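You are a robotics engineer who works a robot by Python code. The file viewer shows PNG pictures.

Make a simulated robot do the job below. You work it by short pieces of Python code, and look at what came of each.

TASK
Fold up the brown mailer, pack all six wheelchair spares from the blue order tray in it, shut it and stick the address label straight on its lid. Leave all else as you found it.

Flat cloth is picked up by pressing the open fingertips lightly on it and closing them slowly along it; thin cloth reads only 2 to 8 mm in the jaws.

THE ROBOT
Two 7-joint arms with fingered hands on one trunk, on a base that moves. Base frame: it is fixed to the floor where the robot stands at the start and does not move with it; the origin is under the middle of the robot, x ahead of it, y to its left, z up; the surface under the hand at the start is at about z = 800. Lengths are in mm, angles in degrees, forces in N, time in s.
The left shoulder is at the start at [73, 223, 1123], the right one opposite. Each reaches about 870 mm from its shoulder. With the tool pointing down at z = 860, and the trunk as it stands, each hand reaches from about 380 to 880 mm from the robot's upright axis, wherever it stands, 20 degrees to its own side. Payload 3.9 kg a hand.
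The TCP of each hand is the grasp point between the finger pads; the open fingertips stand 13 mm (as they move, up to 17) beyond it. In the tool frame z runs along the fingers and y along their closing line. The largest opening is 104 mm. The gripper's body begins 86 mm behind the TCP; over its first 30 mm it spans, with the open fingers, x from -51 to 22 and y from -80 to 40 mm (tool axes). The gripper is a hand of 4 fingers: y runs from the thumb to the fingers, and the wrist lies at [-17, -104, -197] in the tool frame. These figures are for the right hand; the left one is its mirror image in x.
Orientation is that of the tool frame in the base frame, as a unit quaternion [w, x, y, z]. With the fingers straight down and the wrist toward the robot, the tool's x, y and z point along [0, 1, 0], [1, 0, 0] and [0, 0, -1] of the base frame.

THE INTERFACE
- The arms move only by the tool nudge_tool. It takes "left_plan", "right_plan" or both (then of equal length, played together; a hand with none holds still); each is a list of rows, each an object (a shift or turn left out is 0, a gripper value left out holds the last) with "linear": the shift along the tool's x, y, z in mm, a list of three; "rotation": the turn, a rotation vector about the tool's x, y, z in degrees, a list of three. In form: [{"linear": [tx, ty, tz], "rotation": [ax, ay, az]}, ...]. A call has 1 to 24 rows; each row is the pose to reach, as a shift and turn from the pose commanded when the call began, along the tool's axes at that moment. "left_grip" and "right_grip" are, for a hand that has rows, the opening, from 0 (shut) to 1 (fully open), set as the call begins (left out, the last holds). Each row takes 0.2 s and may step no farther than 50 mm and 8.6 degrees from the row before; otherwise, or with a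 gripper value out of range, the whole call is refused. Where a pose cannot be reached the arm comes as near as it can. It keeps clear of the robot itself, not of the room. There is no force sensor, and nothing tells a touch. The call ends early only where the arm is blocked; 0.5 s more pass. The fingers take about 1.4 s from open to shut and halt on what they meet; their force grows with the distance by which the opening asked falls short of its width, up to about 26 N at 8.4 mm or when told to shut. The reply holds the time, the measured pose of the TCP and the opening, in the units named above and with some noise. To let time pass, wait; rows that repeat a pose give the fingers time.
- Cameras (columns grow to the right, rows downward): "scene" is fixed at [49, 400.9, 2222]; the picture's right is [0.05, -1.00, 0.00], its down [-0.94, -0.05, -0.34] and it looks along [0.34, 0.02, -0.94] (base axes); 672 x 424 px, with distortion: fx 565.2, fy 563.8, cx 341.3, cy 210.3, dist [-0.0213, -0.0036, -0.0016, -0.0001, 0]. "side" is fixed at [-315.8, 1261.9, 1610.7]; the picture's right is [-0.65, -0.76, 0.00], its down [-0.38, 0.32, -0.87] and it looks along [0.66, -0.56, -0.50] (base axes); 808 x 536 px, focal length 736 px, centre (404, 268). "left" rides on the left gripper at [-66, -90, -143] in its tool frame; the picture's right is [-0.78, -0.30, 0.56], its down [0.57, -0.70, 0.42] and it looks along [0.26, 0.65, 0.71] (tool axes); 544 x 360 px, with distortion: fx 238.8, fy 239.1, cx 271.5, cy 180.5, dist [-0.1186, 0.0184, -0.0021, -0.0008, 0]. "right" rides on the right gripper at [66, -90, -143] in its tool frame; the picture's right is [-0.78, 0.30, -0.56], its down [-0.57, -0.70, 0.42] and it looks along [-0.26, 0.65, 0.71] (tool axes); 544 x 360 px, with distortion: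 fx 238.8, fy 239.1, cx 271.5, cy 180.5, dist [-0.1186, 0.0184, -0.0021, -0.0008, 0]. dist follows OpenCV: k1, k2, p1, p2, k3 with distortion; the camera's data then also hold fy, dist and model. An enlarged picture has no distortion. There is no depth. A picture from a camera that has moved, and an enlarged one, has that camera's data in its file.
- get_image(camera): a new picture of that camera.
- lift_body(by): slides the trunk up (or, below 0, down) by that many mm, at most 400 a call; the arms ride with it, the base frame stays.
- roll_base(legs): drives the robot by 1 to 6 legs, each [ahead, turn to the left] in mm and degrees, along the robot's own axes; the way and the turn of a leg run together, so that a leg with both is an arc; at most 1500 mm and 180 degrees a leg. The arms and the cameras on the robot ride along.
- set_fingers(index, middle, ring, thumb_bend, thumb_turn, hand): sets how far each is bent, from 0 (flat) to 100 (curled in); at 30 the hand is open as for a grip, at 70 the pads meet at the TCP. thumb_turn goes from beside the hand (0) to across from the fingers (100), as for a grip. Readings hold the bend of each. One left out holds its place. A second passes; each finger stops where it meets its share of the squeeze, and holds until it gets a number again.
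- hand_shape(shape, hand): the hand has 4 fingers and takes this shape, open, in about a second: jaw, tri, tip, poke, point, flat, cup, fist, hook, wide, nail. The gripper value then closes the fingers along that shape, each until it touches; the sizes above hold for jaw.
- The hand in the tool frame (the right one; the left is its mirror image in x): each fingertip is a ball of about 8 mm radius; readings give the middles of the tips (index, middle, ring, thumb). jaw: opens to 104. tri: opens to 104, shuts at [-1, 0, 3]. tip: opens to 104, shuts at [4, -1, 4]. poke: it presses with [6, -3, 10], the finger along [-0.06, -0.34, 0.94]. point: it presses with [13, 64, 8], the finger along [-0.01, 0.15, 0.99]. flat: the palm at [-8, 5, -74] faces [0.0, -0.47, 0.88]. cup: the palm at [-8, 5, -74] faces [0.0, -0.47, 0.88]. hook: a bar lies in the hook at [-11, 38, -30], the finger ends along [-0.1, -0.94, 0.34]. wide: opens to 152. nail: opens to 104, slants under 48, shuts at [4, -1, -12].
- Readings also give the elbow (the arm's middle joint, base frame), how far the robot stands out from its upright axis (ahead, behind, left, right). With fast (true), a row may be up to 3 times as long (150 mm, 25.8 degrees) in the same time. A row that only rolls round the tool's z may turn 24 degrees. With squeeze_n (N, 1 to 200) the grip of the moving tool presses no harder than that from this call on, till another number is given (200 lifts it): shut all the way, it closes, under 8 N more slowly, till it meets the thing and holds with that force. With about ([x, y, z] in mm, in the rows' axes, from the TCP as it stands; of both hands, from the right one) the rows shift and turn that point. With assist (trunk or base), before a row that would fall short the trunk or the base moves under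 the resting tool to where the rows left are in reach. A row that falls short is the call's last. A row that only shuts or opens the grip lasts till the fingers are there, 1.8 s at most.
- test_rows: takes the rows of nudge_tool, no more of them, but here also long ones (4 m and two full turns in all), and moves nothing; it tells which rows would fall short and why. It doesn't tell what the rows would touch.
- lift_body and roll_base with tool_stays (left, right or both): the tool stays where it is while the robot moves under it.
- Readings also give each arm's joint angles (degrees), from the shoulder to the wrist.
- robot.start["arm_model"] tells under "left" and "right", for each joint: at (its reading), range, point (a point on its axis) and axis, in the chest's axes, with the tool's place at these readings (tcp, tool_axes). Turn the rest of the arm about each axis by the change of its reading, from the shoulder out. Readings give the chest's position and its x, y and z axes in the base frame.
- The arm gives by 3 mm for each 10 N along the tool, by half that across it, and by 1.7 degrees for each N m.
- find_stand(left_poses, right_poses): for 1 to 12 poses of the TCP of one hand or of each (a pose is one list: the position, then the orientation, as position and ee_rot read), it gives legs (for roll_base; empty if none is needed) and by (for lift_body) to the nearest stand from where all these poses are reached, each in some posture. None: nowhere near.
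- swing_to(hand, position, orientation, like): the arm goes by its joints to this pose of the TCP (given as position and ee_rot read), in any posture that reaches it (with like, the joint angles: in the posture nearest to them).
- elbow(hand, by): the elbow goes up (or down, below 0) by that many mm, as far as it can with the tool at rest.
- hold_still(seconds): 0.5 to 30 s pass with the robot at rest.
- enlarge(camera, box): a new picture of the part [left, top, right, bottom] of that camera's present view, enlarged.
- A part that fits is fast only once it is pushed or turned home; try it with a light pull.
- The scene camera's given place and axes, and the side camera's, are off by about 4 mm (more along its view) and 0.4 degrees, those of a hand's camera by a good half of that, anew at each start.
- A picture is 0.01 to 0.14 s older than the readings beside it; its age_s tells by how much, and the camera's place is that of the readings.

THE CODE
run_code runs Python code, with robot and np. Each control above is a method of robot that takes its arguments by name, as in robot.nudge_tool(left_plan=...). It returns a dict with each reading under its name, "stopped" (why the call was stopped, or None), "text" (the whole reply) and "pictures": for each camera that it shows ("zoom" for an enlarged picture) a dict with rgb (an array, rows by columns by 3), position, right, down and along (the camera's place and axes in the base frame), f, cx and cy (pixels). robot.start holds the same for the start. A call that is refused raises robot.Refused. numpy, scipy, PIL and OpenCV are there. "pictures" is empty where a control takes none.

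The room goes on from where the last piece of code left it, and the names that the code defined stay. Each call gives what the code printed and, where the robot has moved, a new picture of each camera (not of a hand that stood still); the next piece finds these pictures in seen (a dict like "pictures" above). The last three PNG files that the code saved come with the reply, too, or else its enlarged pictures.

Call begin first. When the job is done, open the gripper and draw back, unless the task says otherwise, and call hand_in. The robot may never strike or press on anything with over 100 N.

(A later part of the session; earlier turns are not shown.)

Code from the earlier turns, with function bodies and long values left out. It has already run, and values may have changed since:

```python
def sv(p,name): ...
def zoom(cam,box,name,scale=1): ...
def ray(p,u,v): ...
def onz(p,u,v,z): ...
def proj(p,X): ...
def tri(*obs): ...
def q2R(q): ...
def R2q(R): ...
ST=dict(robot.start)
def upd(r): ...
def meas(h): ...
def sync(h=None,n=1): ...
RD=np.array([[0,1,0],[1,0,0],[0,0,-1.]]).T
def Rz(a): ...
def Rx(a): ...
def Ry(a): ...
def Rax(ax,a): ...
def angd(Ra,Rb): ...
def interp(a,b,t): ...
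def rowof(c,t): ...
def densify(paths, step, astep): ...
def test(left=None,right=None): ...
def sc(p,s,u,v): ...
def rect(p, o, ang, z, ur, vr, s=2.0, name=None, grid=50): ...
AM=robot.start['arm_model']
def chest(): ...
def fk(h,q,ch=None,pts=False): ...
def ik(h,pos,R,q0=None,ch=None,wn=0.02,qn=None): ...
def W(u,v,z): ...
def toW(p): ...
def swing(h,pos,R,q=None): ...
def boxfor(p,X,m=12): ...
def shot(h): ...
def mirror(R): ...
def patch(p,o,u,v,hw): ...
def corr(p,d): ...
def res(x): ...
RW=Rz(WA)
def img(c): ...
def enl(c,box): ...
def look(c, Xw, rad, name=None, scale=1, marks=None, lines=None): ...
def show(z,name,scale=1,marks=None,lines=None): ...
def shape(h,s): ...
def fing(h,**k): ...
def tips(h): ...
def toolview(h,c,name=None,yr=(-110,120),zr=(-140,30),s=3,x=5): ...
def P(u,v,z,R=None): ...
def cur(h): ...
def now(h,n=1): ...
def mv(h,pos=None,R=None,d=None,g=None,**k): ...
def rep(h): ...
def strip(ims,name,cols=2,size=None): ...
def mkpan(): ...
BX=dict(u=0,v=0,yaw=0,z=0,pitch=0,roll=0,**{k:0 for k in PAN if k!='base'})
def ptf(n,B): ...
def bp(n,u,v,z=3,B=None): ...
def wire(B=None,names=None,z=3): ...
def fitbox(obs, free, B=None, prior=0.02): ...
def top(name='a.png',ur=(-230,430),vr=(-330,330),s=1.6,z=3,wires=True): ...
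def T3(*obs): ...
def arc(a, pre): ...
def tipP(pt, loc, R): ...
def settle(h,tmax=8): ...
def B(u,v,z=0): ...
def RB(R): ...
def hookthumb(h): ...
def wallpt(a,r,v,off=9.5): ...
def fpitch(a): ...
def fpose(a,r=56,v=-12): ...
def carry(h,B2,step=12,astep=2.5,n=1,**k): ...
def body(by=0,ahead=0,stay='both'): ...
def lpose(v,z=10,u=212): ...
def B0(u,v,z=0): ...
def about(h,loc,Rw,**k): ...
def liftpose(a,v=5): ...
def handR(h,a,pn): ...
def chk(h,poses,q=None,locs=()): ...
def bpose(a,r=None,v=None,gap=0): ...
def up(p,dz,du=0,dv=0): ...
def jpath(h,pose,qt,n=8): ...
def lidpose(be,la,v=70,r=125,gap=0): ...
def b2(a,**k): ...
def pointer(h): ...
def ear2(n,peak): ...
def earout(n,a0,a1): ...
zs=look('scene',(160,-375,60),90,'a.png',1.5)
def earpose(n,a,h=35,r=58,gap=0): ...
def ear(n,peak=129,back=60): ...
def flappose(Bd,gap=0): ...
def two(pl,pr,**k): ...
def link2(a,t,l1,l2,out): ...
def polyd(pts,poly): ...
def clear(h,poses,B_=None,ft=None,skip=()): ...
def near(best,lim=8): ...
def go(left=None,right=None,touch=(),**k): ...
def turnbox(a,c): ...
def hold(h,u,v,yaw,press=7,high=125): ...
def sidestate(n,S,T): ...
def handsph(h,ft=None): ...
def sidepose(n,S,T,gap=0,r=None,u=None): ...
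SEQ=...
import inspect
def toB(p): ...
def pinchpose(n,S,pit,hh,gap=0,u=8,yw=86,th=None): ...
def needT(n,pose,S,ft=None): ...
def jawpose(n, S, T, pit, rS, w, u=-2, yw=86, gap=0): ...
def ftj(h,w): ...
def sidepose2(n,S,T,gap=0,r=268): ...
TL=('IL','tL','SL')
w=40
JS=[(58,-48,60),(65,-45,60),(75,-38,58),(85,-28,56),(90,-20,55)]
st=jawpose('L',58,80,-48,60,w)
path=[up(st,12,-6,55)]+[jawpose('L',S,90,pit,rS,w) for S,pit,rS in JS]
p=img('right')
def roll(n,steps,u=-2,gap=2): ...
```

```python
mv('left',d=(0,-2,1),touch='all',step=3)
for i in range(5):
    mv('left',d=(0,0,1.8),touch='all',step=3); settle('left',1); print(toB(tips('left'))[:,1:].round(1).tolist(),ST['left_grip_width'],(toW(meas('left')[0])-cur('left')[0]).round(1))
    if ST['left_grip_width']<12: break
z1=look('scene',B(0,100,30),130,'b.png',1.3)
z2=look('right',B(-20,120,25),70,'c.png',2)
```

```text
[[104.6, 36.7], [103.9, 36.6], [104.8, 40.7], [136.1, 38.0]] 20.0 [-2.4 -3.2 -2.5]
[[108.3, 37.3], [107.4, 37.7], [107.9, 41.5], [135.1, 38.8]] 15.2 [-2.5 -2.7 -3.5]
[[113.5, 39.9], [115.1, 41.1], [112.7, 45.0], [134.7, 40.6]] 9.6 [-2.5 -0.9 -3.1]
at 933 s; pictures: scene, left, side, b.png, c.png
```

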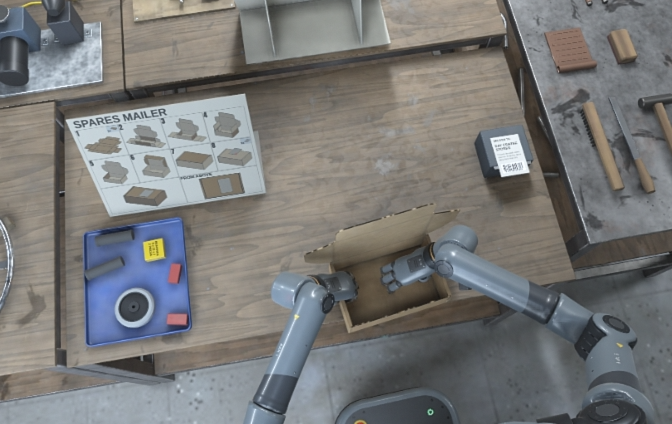

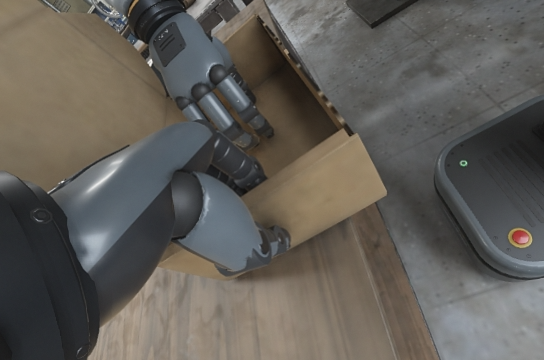

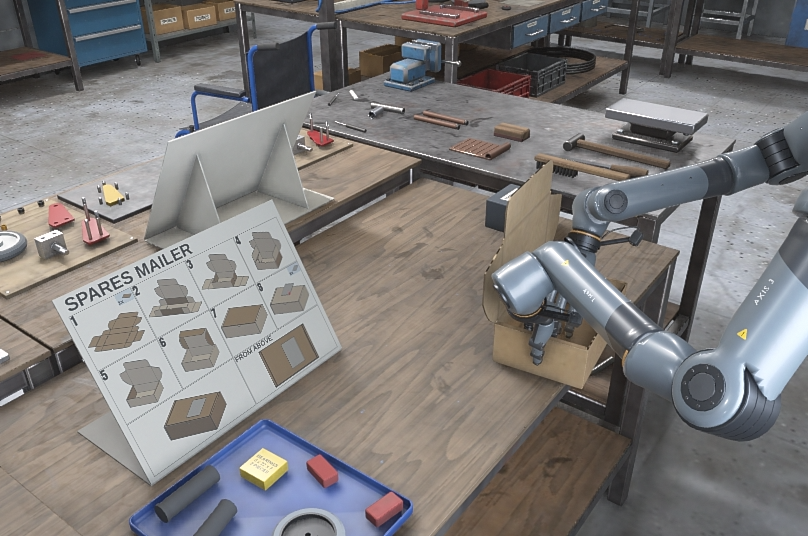

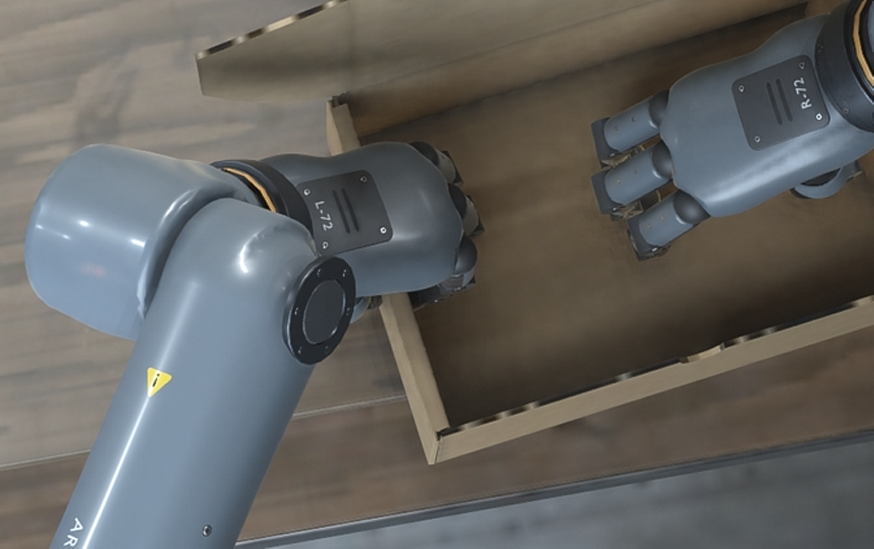

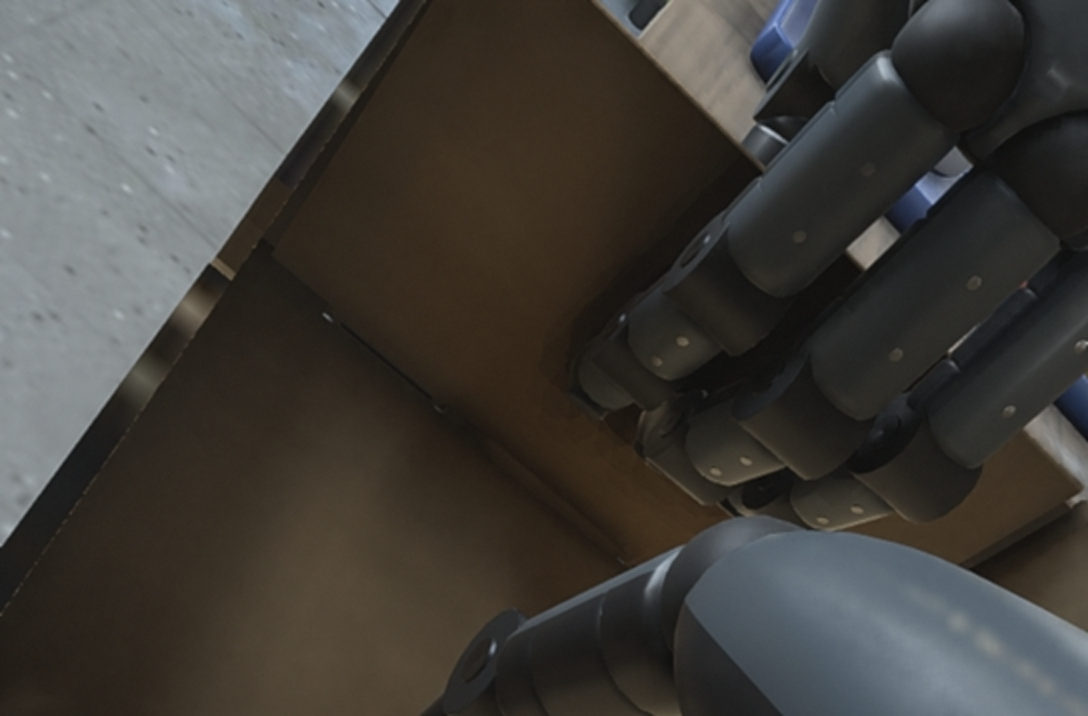

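```python
mv('left',d=(0,-1,-3),touch='all',step=3)
mv('left',g=0.2,touch='all'); settle('left',1.5); mv('left',g=0.45,touch='all'); settle('left',2); rep('left')
z2=look('right',B(-20,120,25),70,'c.png',2)
mv('right',d=(0,0,25),touch=('base','table')); mv('right',d=(0,0,110)); sync('right'); mv('right',d=(-100,-170,60)); rep('right')
z1=look('scene',B(0,0,60),200,'a.png',1.5,lines=wire(names=['base','SL','SR','F']))
z2=look('left',B(-20,-120,25),70,'b.png',2)
```

```text
left W [-149.1  126.1   41.2] err [-3.8 -2.2 -1.7] rot [ 0.3 -0.  -0.1] w 44.5 b [52.0, 52.0, 52.0, 53.0, 100.0] q [  9.  31. -30. 102.  59. -69. -51.]
right W [-232.3 -213.2  205. ] err [0.7 6.  0.3] rot [ 0.1 -0.1 -0. ] w 62.2 b [47.0, 46.0, 46.0, 46.0, 100.0] q [ -2.  79. -13. 133. 103. -64. -57.]
at 942 s; pictures: scene, right, left, side, c.png, a.png, b.png
```

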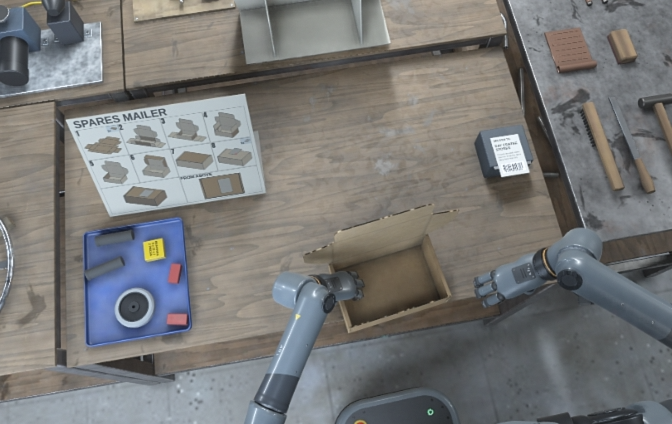

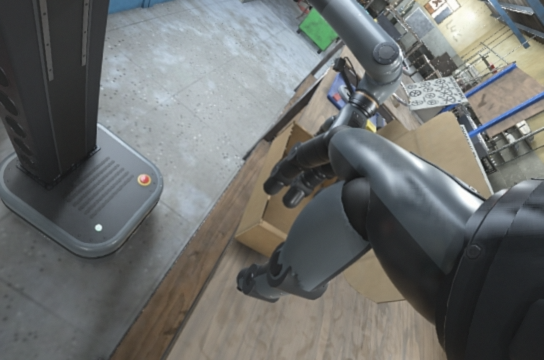

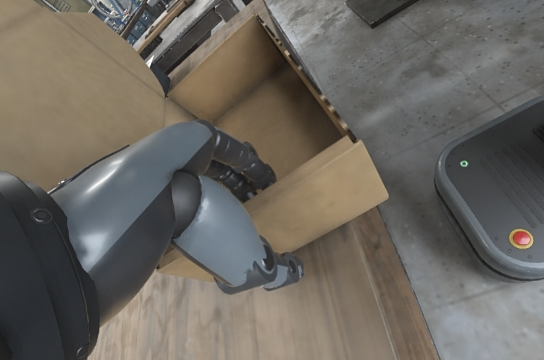

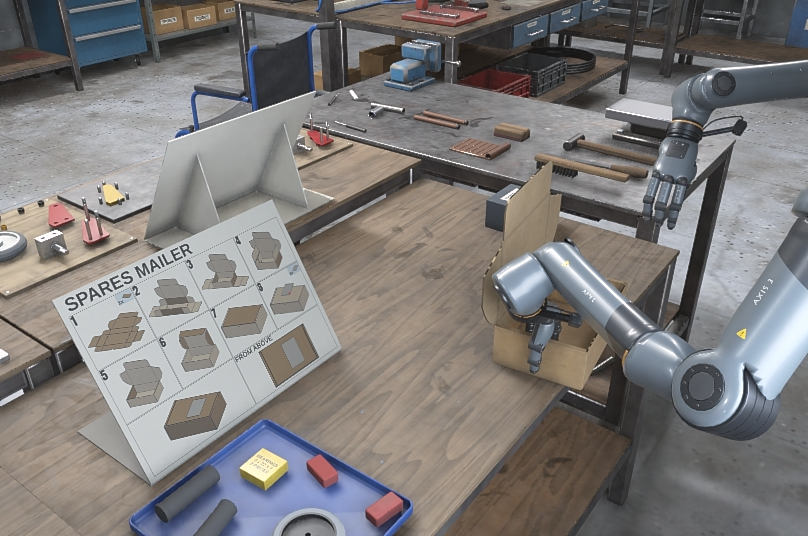

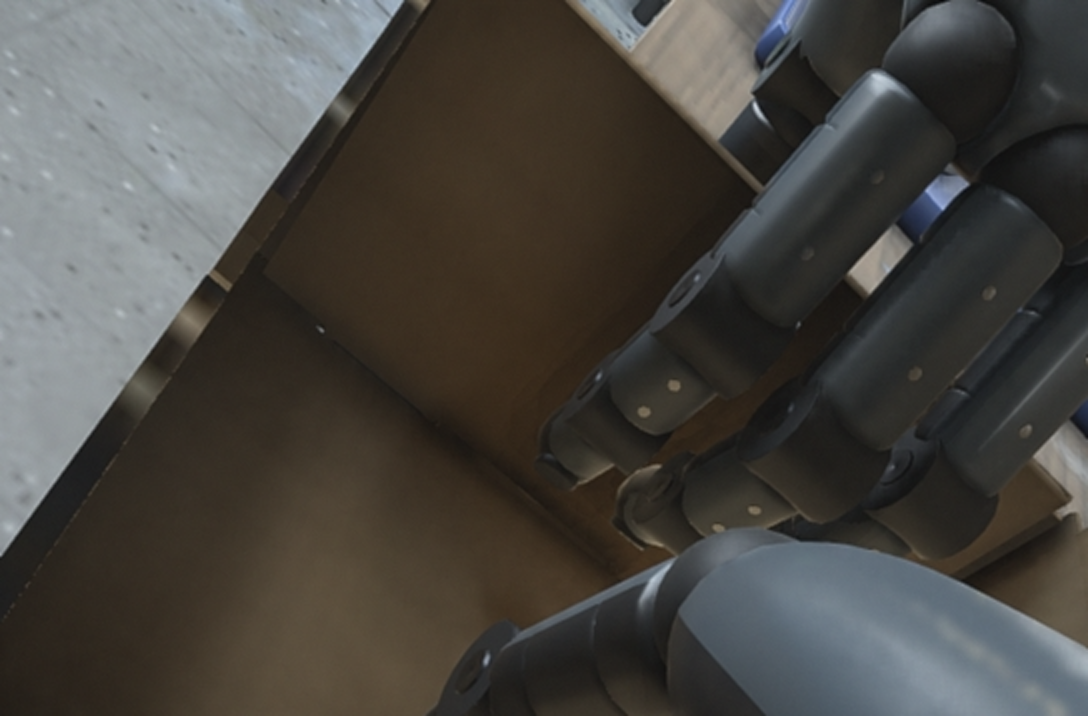

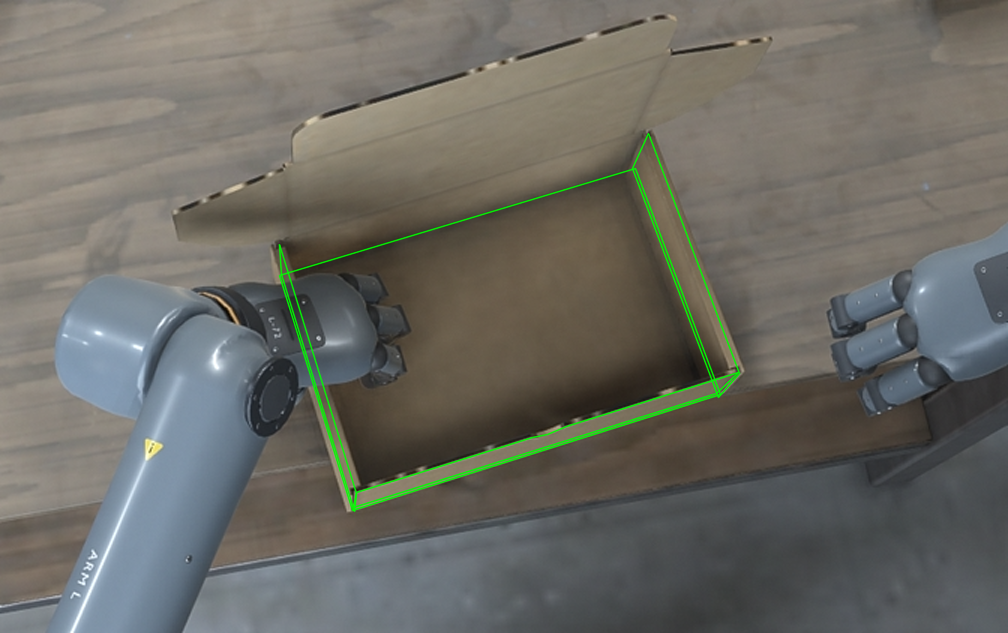

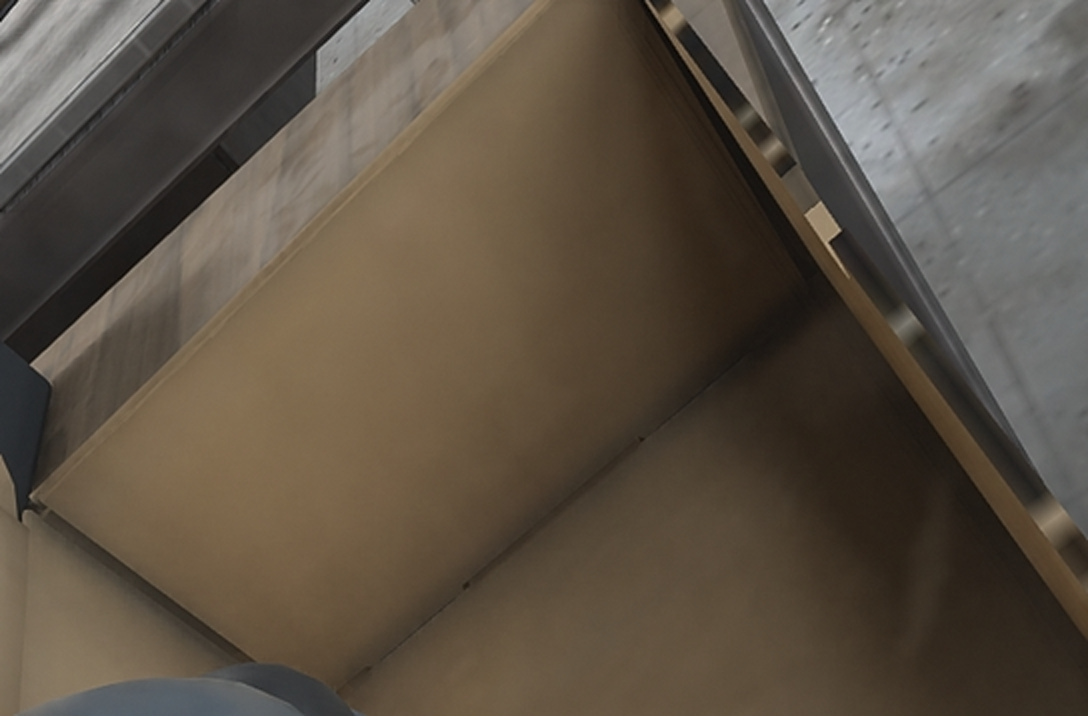

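```python
R=RB(Rz(-88)@RD)
mv('left',B(-6,124.5,38),R,touch='all'); mv('left',g=0,touch='all',squeeze_n=18); settle('left',2); rep('left')
carry('left',dict(u=-85,v=130,yaw=4),n=4,touch='all',step=16); rep('left')
mv('left',g=0.45,touch='all',squeeze_n=200); settle('left',2); mv('left',d=(0,0,110),touch=('SL','IL','tL','eFL','eBL')); mv('left',d=(-150,60,70))
z1=look('scene',B(0,0,60),200,'a.png',1.5,lines=wire(names=['base','SL','SR','F']))
z3=look('scene',(-20,620,10),190,'b.png',1.7)
z4=look('side',(200,480,130),230,'c.png',1.5)
```

```text
left W [-151.   124.8   35.6] err [-1.1 -3.4 -2.4] rot [ 0.1  0.1 -0.2] w 3.6 b [70.0, 70.0, 70.0, 66.0, 100.0] q [  9.  32. -30. 102.  60. -69. -53.]
left W [-102.5  252.9   37.6] err [-2.8 -0.9 -0.4] rot [-0.1  0.1 -0.1] w 3.6 b [70.0, 70.0, 70.0, 66.0, 100.0] q [ 16.  38. -21.  86.  76. -75. -72.]
at 955 s; pictures: scene, left, side, a.png, b.png, c.png
```

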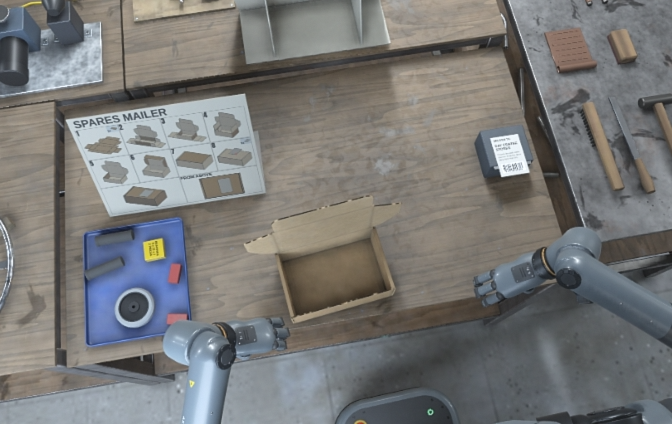

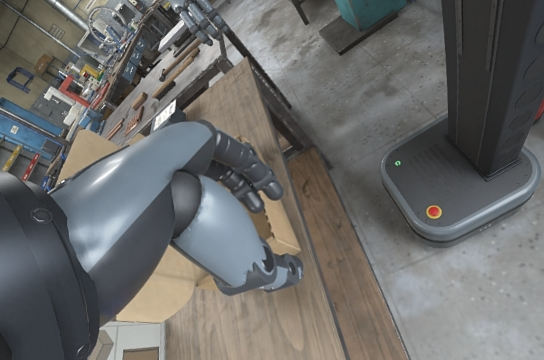

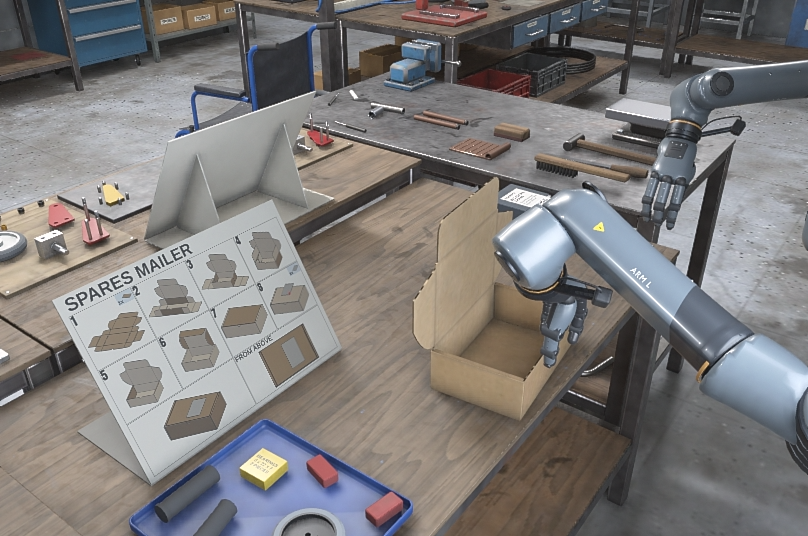

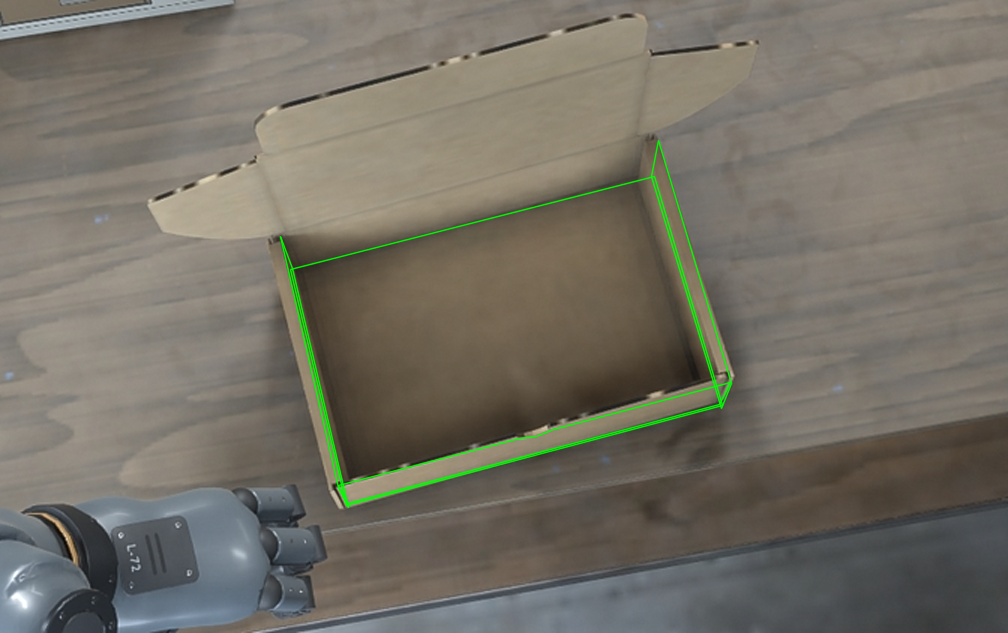

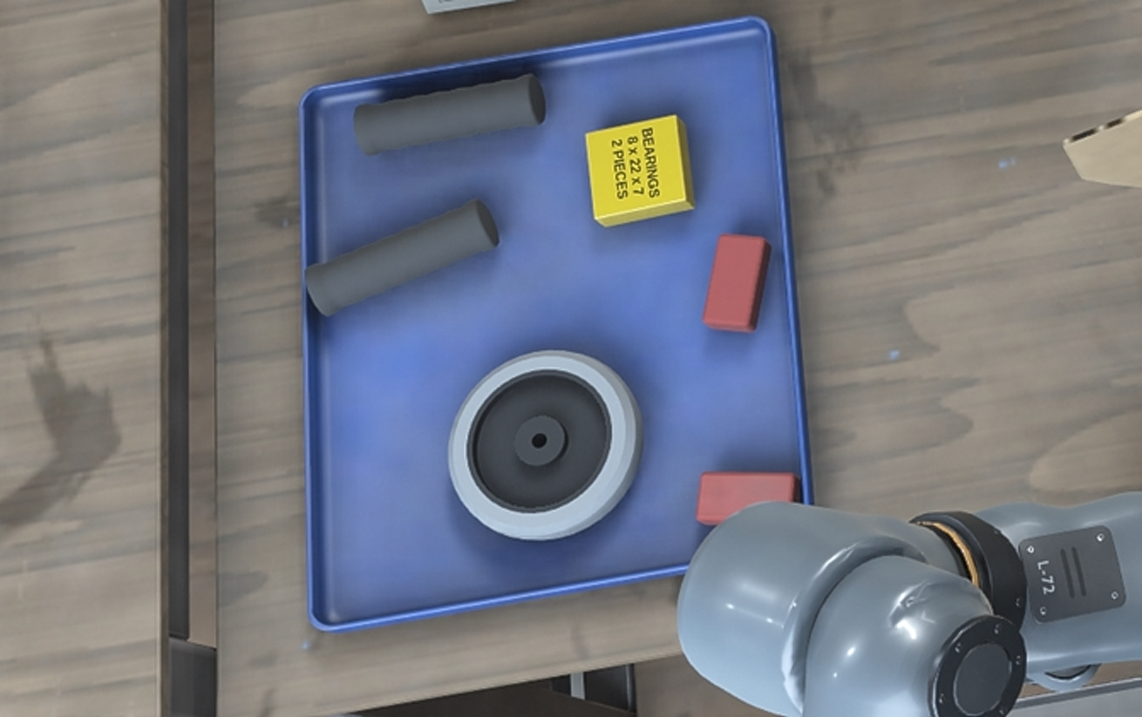

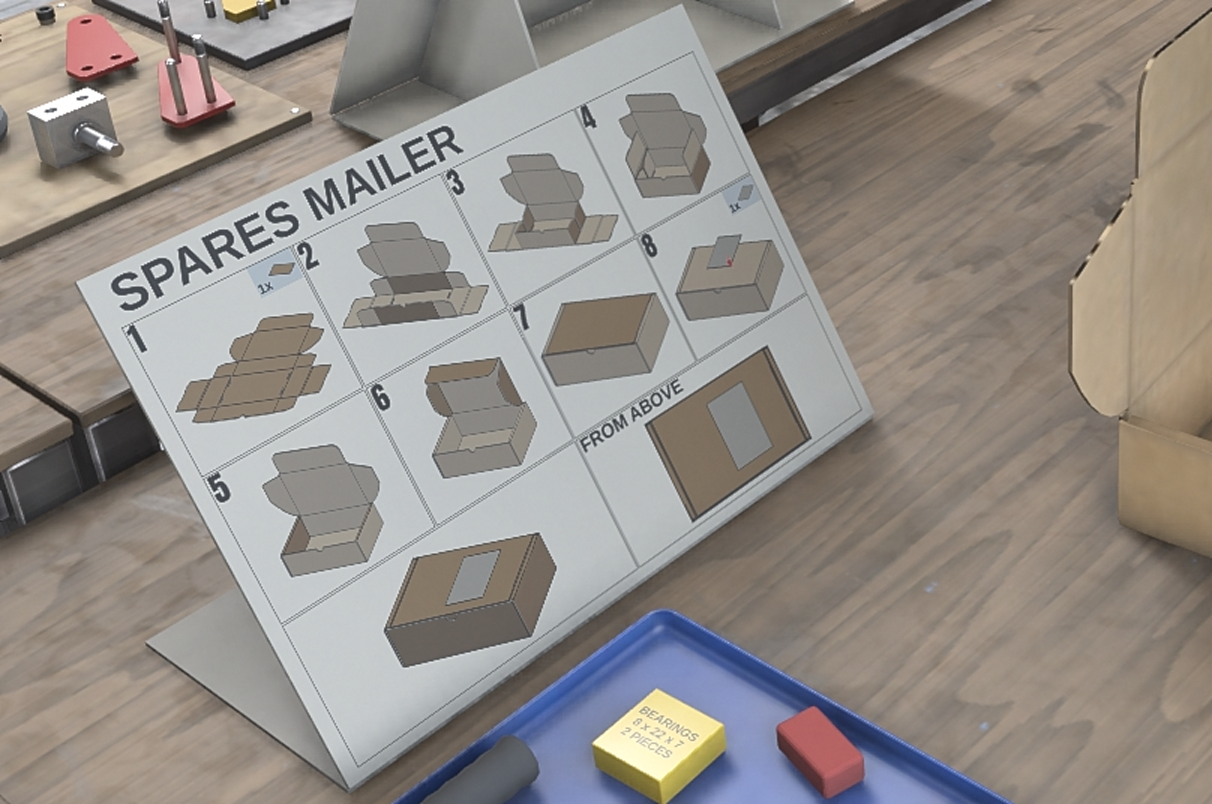

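```python
BX.update(u=-84,v=131.5,yaw=4.2)
mv('left',(-260,260,260),RB(Rz(-60)@RD) if False else Rz(-60)@RD); rep('left')
zs=enl('scene',[70,205,220,305]); show(zs,'a.png',1.7)
zs2=enl('scene',[70,260,220,360]); show(zs2,'b.png',1.7)
zd=enl('side',[120,400,420,536]); show(zd,'c.png',1.5)
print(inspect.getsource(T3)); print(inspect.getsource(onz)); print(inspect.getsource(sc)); print(zd['rgb'].shape,zs['rgb'].shape)
```

```text
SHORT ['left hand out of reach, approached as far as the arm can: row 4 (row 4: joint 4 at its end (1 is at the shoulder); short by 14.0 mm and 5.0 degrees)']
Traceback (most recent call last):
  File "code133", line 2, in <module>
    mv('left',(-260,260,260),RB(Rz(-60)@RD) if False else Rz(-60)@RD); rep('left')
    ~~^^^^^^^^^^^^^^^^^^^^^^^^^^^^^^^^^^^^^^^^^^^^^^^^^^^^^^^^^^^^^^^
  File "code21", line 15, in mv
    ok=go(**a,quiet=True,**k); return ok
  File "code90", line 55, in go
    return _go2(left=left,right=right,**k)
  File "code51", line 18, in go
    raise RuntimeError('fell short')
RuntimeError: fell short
at 956 s; pictures: scene, left, side
```

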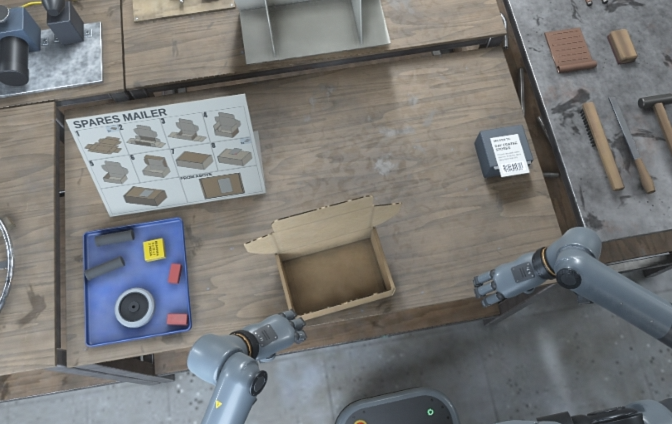

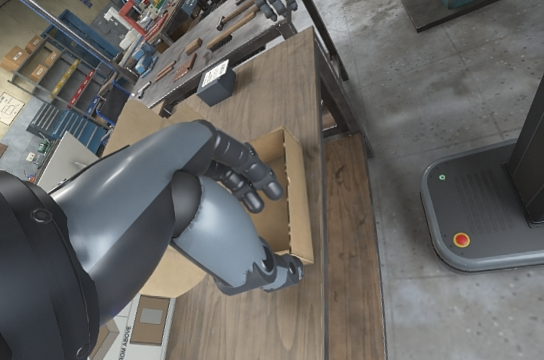

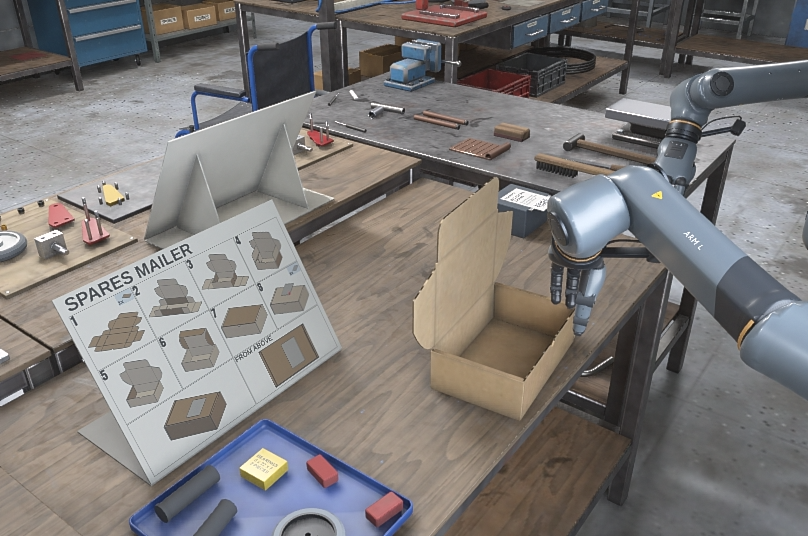

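```python
zs=enl('scene',[70,205,220,305]); show(zs,'a.png',1.7)
zs2=enl('scene',[70,260,220,360]); show(zs2,'b.png',1.7)
zd=enl('side',[120,400,420,536]); show(zd,'c.png',1.5)
print(zd['rgb'].shape,zs['rgb'].shape)
```

```text
(536, 808, 3) (422, 672, 3)
at 956 s; pictures: a.png, b.png, c.png
```

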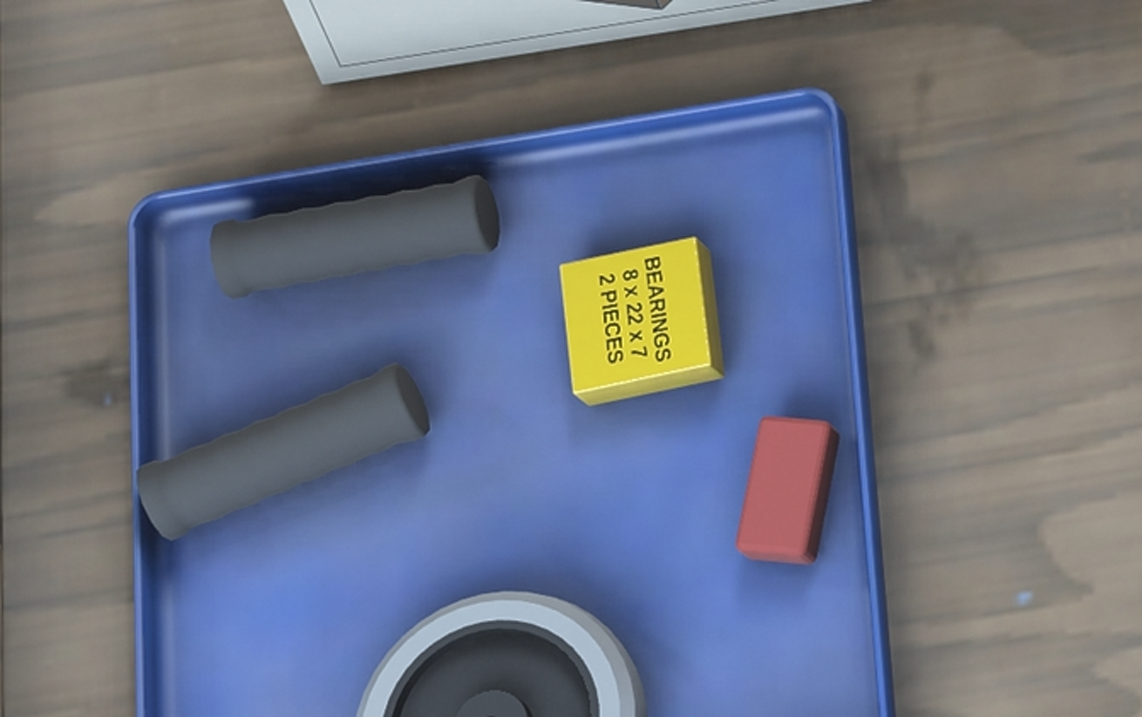

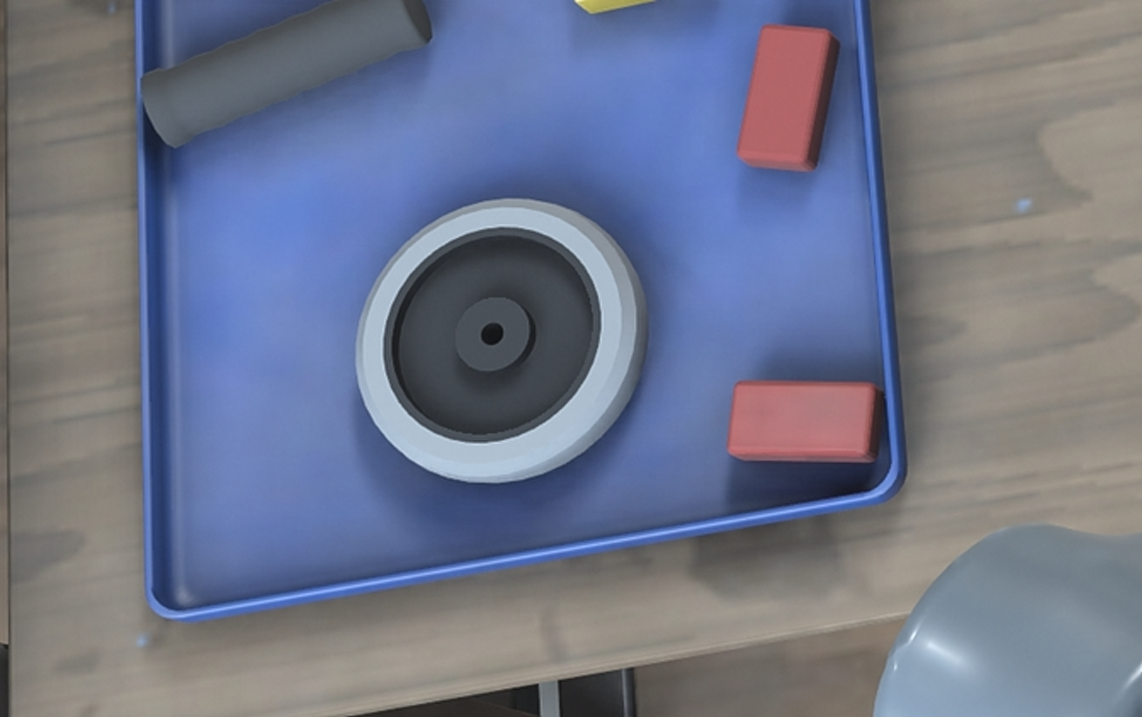

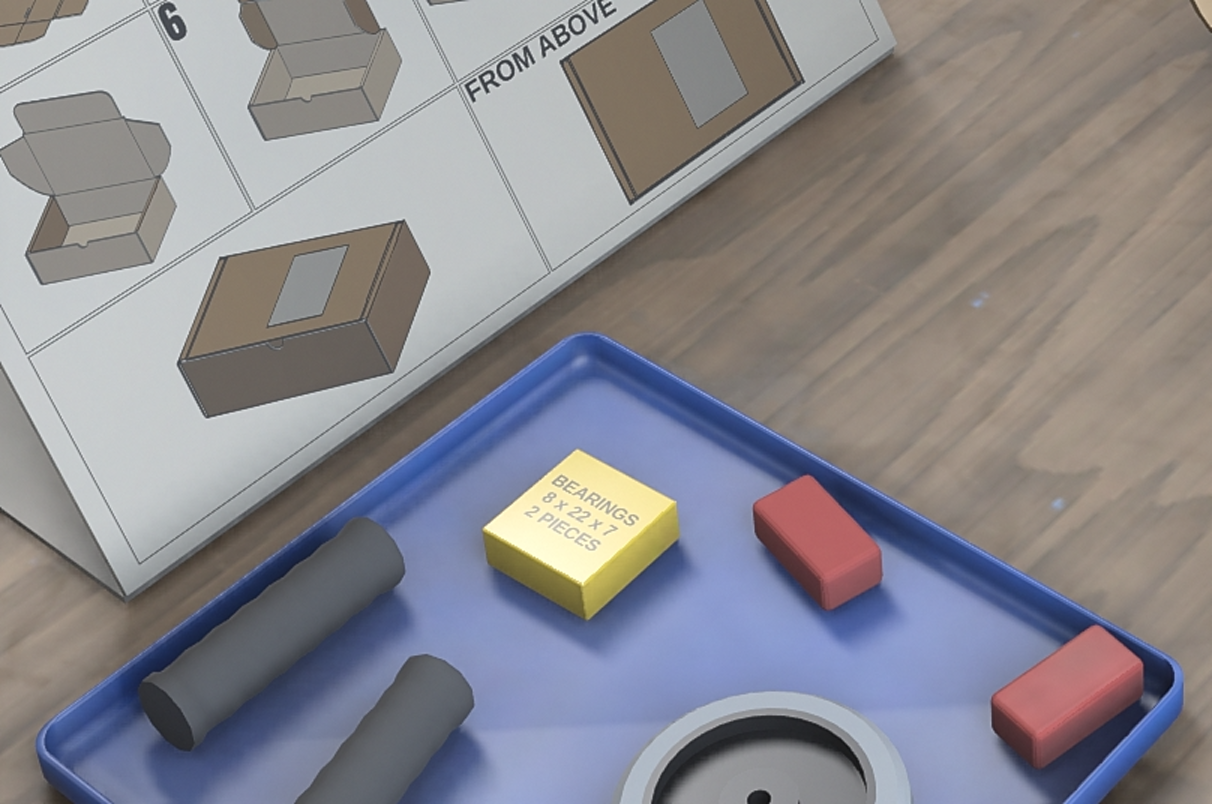

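```python
A=lambda x,y:(zs,1.7,x,y); A2=lambda x,y:(zs2,1.7,x,y); D=lambda x,y:(zd,1.5,x,y)
def pt(name,*o):
    X,e=T3(*o); print(name,X.round(1),np.round(e,1)); return X
def oz(o,z): return toW(onz(*sc(*o),W(0,0,z)[2]))
Y=[pt('y far right',A(696,237),D(577,450)),pt('y near right',A(708,365),D(677,502)),pt('y near left',A(573,391),D(583,584)),pt('y far left',A(560,265),D(484,531))]
pt('y bottom near left',A(589,405),D(586,619))
print('red1'); R1=[pt('fr',A(829,423),D(808,476)),pt('nr',A(806,559),D(879,546)),pt('nl',A(740,551),D(824,574)),pt('fl',A(763,418),D(755,503))]
print('red2'); R2=[pt('fr',A2(873,384),D(1098,626)),pt('nr',A2(868,457),D(1141,663)),pt('nl',A2(729,455),D(1035,741)),pt('fl',A2(736,383),D(993,697))]
pt('hub',A2(492,333),D(759,798))
pt('tray fr',A(828,93),D(587,335)); pt('tray nr',A2(895,490),D(1180,675)); pt('tray fl',A(137,203),D(40,742))
for z in (15,): print('tray nl',oz(A2(155,610),z).round(1))
for z in (18,):
    for n,o in [('g1 r end',A(486,214)),('g1 r top',A(476,176)),('g1 r bot',A(492,252)),('g1 l a',A(216,222)),('g1 l b',A(236,297)),('g1 side l end',D(167,715)),('g2 r',A(411,399)),('g2 r top',A(394,363)),('g2 r bot',A(425,436)),('g2 l a',A(140,465)),('g2 l b',A(174,540))]: print(n,oz(o,z).round(1))
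for n,o in [('wl',A2(357,350)),('wr',A2(647,330)),('wt',A2(505,198)),('wb',A2(495,483))]: print(n,oz(o,18).round(1))
```

```text
y far right [101.1 553.4  21.5] [0.2 0.2]
y near right [ 51.2 552.5  23.1] [0.1 0.1]
y near left [ 50.7 600.9  22.9] [0.1 0.1]
y far left [ 99.3 602.5  21.7] [0.2 0.2]
y bottom near left [ 50.6 601.1   5.6] [0.5 0.5]
red1
fr [ 22.8 512.6  20.2] [0.3 0.3]
nr [-24.2 525.4  22. ] [1.9 1.9]
nl [-17.5 547.7  23. ] [1.6 1.6]
fl [ 28.5 535.3  21.6] [0.2 0.2]
red2
fr [-107.5  509.2   20.4] [0.1 0.1]
nr [-131.   513.8   20.4] [1.4 1.4]
nl [-121.4  561.3   19.8] [1.1 1.1]
fl [-98.2 555.9  21.4] [0.1 0.1]
hub [-65.8 636.7  27.1] [0.2 0.2]
tray fr [148.9 501.9  16.4] [0.5 0.5]
tray nr [-142.9  506.9   15.8] [1.7 1.7]
tray fl [153.3 753.9  17.6] [0.8 0.8]
tray nl [-137.2  760.5   15. ]
g1 r end [125.5 629.   18. ]
g1 r top [140.9 631.6  18. ]
g1 r bot [110.5 627.7  18. ]
g1 l a [141.  726.1  18. ]
g1 l b [110.8 720.1  18. ]
g1 side l end [126.7 721.8  18. ]
g2 r [ 60.4 659.9  18. ]
g2 r top [ 75.1 665.2  18. ]
g2 r bot [ 45.7 655.7  18. ]
g2 l a [ 54.2 756.5  18. ]
g2 l b [ 24.3 745.6  18. ]
wl [-60.9 686.5  18. ]
wr [-73. 586.  18.]
wt [-16.3 632.   18. ]
wb [-116.4  641.9   18. ]
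at 956 s; pictures: none, as the robot has not moved
```

```python
print(ST['robot x, y, heading'],toW(ST['chest position']),ST['stands out'],ST['trunk travel left (down, up)'])
```

```text
[-96.5, 183.9, 15.0] [-607.7    0.1  520.1] [443.0, 240.0, 563.0, 580.0] [-771.0, 169.0]
at 956 s; pictures: none, as the robot has not moved
```

```python
print(AM['left']['range'])
def CH(u,v,z,hd=0): return (W(u,v,z),RW@Rz(hd))
PK={'wheel':P(-66,636,17,Rz(-75)@RD),'wheel up':P(-66,636,150,Rz(-75)@RD),'wheel box':P(*B(8,-25,18),RB(Rz(-88)@RD)),'wheel box up':P(*B(8,-25,140),RB(Rz(-88)@RD)),
'g1':P(110,676,18,Rz(0)@Ry(-10)@RD),'g1up':P(110,676,140,Rz(0)@Ry(-10)@RD),'g2':P(50,705,18,Rz(13)@Ry(-10)@RD),'gbox':P(*B(25,52,20),RB(Ry(-10)@RD)),'gboxup':P(*B(0,52,140),RB(Ry(-10)@RD)),
'yel':P(75,577,16,Rz(-89)@RD),'yel0':P(75,577,16,Rz(1)@RD),'r1':P(2,530,16,Rz(-15)@RD),'r2':P(-114,535,16,Rz(-11)@RD),'r2b':P(-114,535,16,Rz(-101)@RD),'rbox':P(*B(0,-40,40),RB(Rz(-60)@RD))}
rg=np.array(AM['left']['range'])
for st in [(-570,200,480,0),(-560,280,480,0),(-590,300,480,0),(-560,330,480,-5)]:
    out=[]
    for k,ps in PK.items():
        q,e,a=ik('left',ps[0],ps[1],[10,35,-25,95,70,-65,-55],ch=CH(*st)); m=np.minimum(q-rg[:,0],rg[:,1]-q)
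        out.append('%s:%s q4=%.0f m%.0f(j%d)'%(k,'ok' if e<1 and a<1 else 'X%.0f'%e,q[3],m.min(),m.argmin()+1))
    print(st,out)
```

```text
[[-66.0, 170.0], [-23.0, 147.0], [-147.0, 147.0], [2.0, 144.0], [-164.0, 164.0], [-115.0, 115.0], [-172.0, 172.0]]
(-570, 200, 480, 0) ['wheel:ok q4=68 m35(j6)', 'wheel up:ok q4=86 m25(j6)', 'wheel box:ok q4=83 m32(j2)', 'wheel box up:ok q4=99 m36(j2)', 'g1:ok q4=54 m52(j4)', 'g1up:ok q4=75 m62(j2)', 'g2:ok q4=70 m48(j2)', 'gbox:ok q4=89 m24(j2)', 'gboxup:ok q4=109 m23(j2)', 'yel:X17 q4=21 m19(j4)', 'yel0:ok q4=72 m49(j2)', 'r1:ok q4=92 m49(j2)', 'r2:ok q4=113 m31(j4)', 'r2b:ok q4=87 m28(j6)', 'rbox:ok q4=91 m24(j2)']
(-560, 280, 480, 0) ['wheel:ok q4=86 m40(j6)', 'wheel up:ok q4=101 m29(j6)', 'wheel box:ok q4=73 m21(j2)', 'wheel box up:ok q4=89 m25(j2)', 'g1:ok q4=68 m45(j2)', 'g1up:ok q4=86 m52(j2)', 'g2:ok q4=81 m36(j2)', 'gbox:ok q4=78 m21(j2)', 'gboxup:ok q4=98 m19(j2)', 'yel:X4 q4=21 m19(j4)', 'yel0:ok q4=79 m41(j2)', 'r1:ok q4=97 m40(j2)', 'r2:ok q4=117 m27(j4)', 'r2b:ok q4=97 m33(j6)', 'rbox:ok q4=79 m15(j2)']
(-590, 300, 480, 0) ['wheel:ok q4=81 m41(j6)', 'wheel up:ok q4=97 m30(j6)', 'wheel box:ok q4=60 m17(j2)', 'wheel box up:ok q4=79 m22(j2)', 'g1:ok q4=61 m45(j2)', 'g1up:ok q4=80 m51(j2)', 'g2:ok q4=75 m36(j2)', 'gbox:ok q4=70 m18(j2)', 'gboxup:ok q4=91 m16(j2)', 'yel:X12 q4=21 m19(j4)', 'yel0:ok q4=72 m40(j2)', 'r1:ok q4=91 m39(j2)', 'r2:ok q4=112 m31(j2)', 'r2b:ok q4=92 m33(j6)', 'rbox:ok q4=69 m12(j2)']
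(-560, 330, 480, -5) ['wheel:ok q4=95 m44(j6)', 'wheel up:ok q4=110 m32(j6)', 'wheel box:ok q4=68 m19(j2)', 'wheel box up:ok q4=86 m23(j2)', 'g1:ok q4=77 m40(j2)', 'g1up:ok q4=94 m48(j2)', 'g2:ok q4=88 m30(j2)', 'gbox:ok q4=74 m19(j2)', 'gboxup:ok q4=93 m17(j2)', 'yel:ok q4=47 m36(j6)', 'yel0:ok q4=85 m38(j2)', 'r1:ok q4=101 m36(j2)', 'r2:ok q4=119 m24(j2)', 'r2b:ok q4=104 m37(j6)', 'rbox:ok q4=74 m12(j2)']
at 956 s; pictures: none, as the robot has not moved
```

```python
sync()
pl=P(-260,330,200,Rz(-125)@Ry(-15)@RD); pr=P(-280,-250,200,Rz(125)@Ry(-15)@RD)
print(test(left=[P(-220,280,200,Rz(-80)@RD),pl])['text'][:200]); print(test(right=[pr])['text'][:200])
go(left=[P(-220,280,200,Rz(-80)@RD),pl],quiet=True); go(right=[pr],quiet=True); rep('left'); rep('right')
pL=img('left'); show(pL,'a.png',2); pR=img('right'); show(pR,'b.png',2)
```

```text
every row is in reach
left fingertips at the last pose, as now bent (base frame): [[143.0, 560.0, 1005.0], [163.0, 552.0, 1005.0], [183.0, 545.0, 1009.0], [175.0, 614.0, 989.0]]
every row is in reach
right fingertips at the last pose, as now bent (base frame): [[246.0, 31.0, 1004.0], [259.0, 47.0, 1004.0], [274.0, 63.0, 1008.0], [309.0, -11.0, 984.0]]
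left W [-260.3  331.1  201.4] err [-0.3  1.1  1.4] rot [-0.  -0.1  0.4] w 45.3 b [52.0, 52.0, 52.0, 52.0, 100.0] q [   3.   67.   -7.  107.  119. -105.  -98.]
right W [-278.9 -253.9  197. ] err [ 1.1 -3.9 -3. ] rot [0.1 0.3 0.2] w 62.2 b [47.0, 46.0, 46.0, 46.0, 100.0] q [  0.  74. -12. 119. 122. -90. -93.]
at 960 s; pictures: scene, right, left, side, a.png, b.png
```

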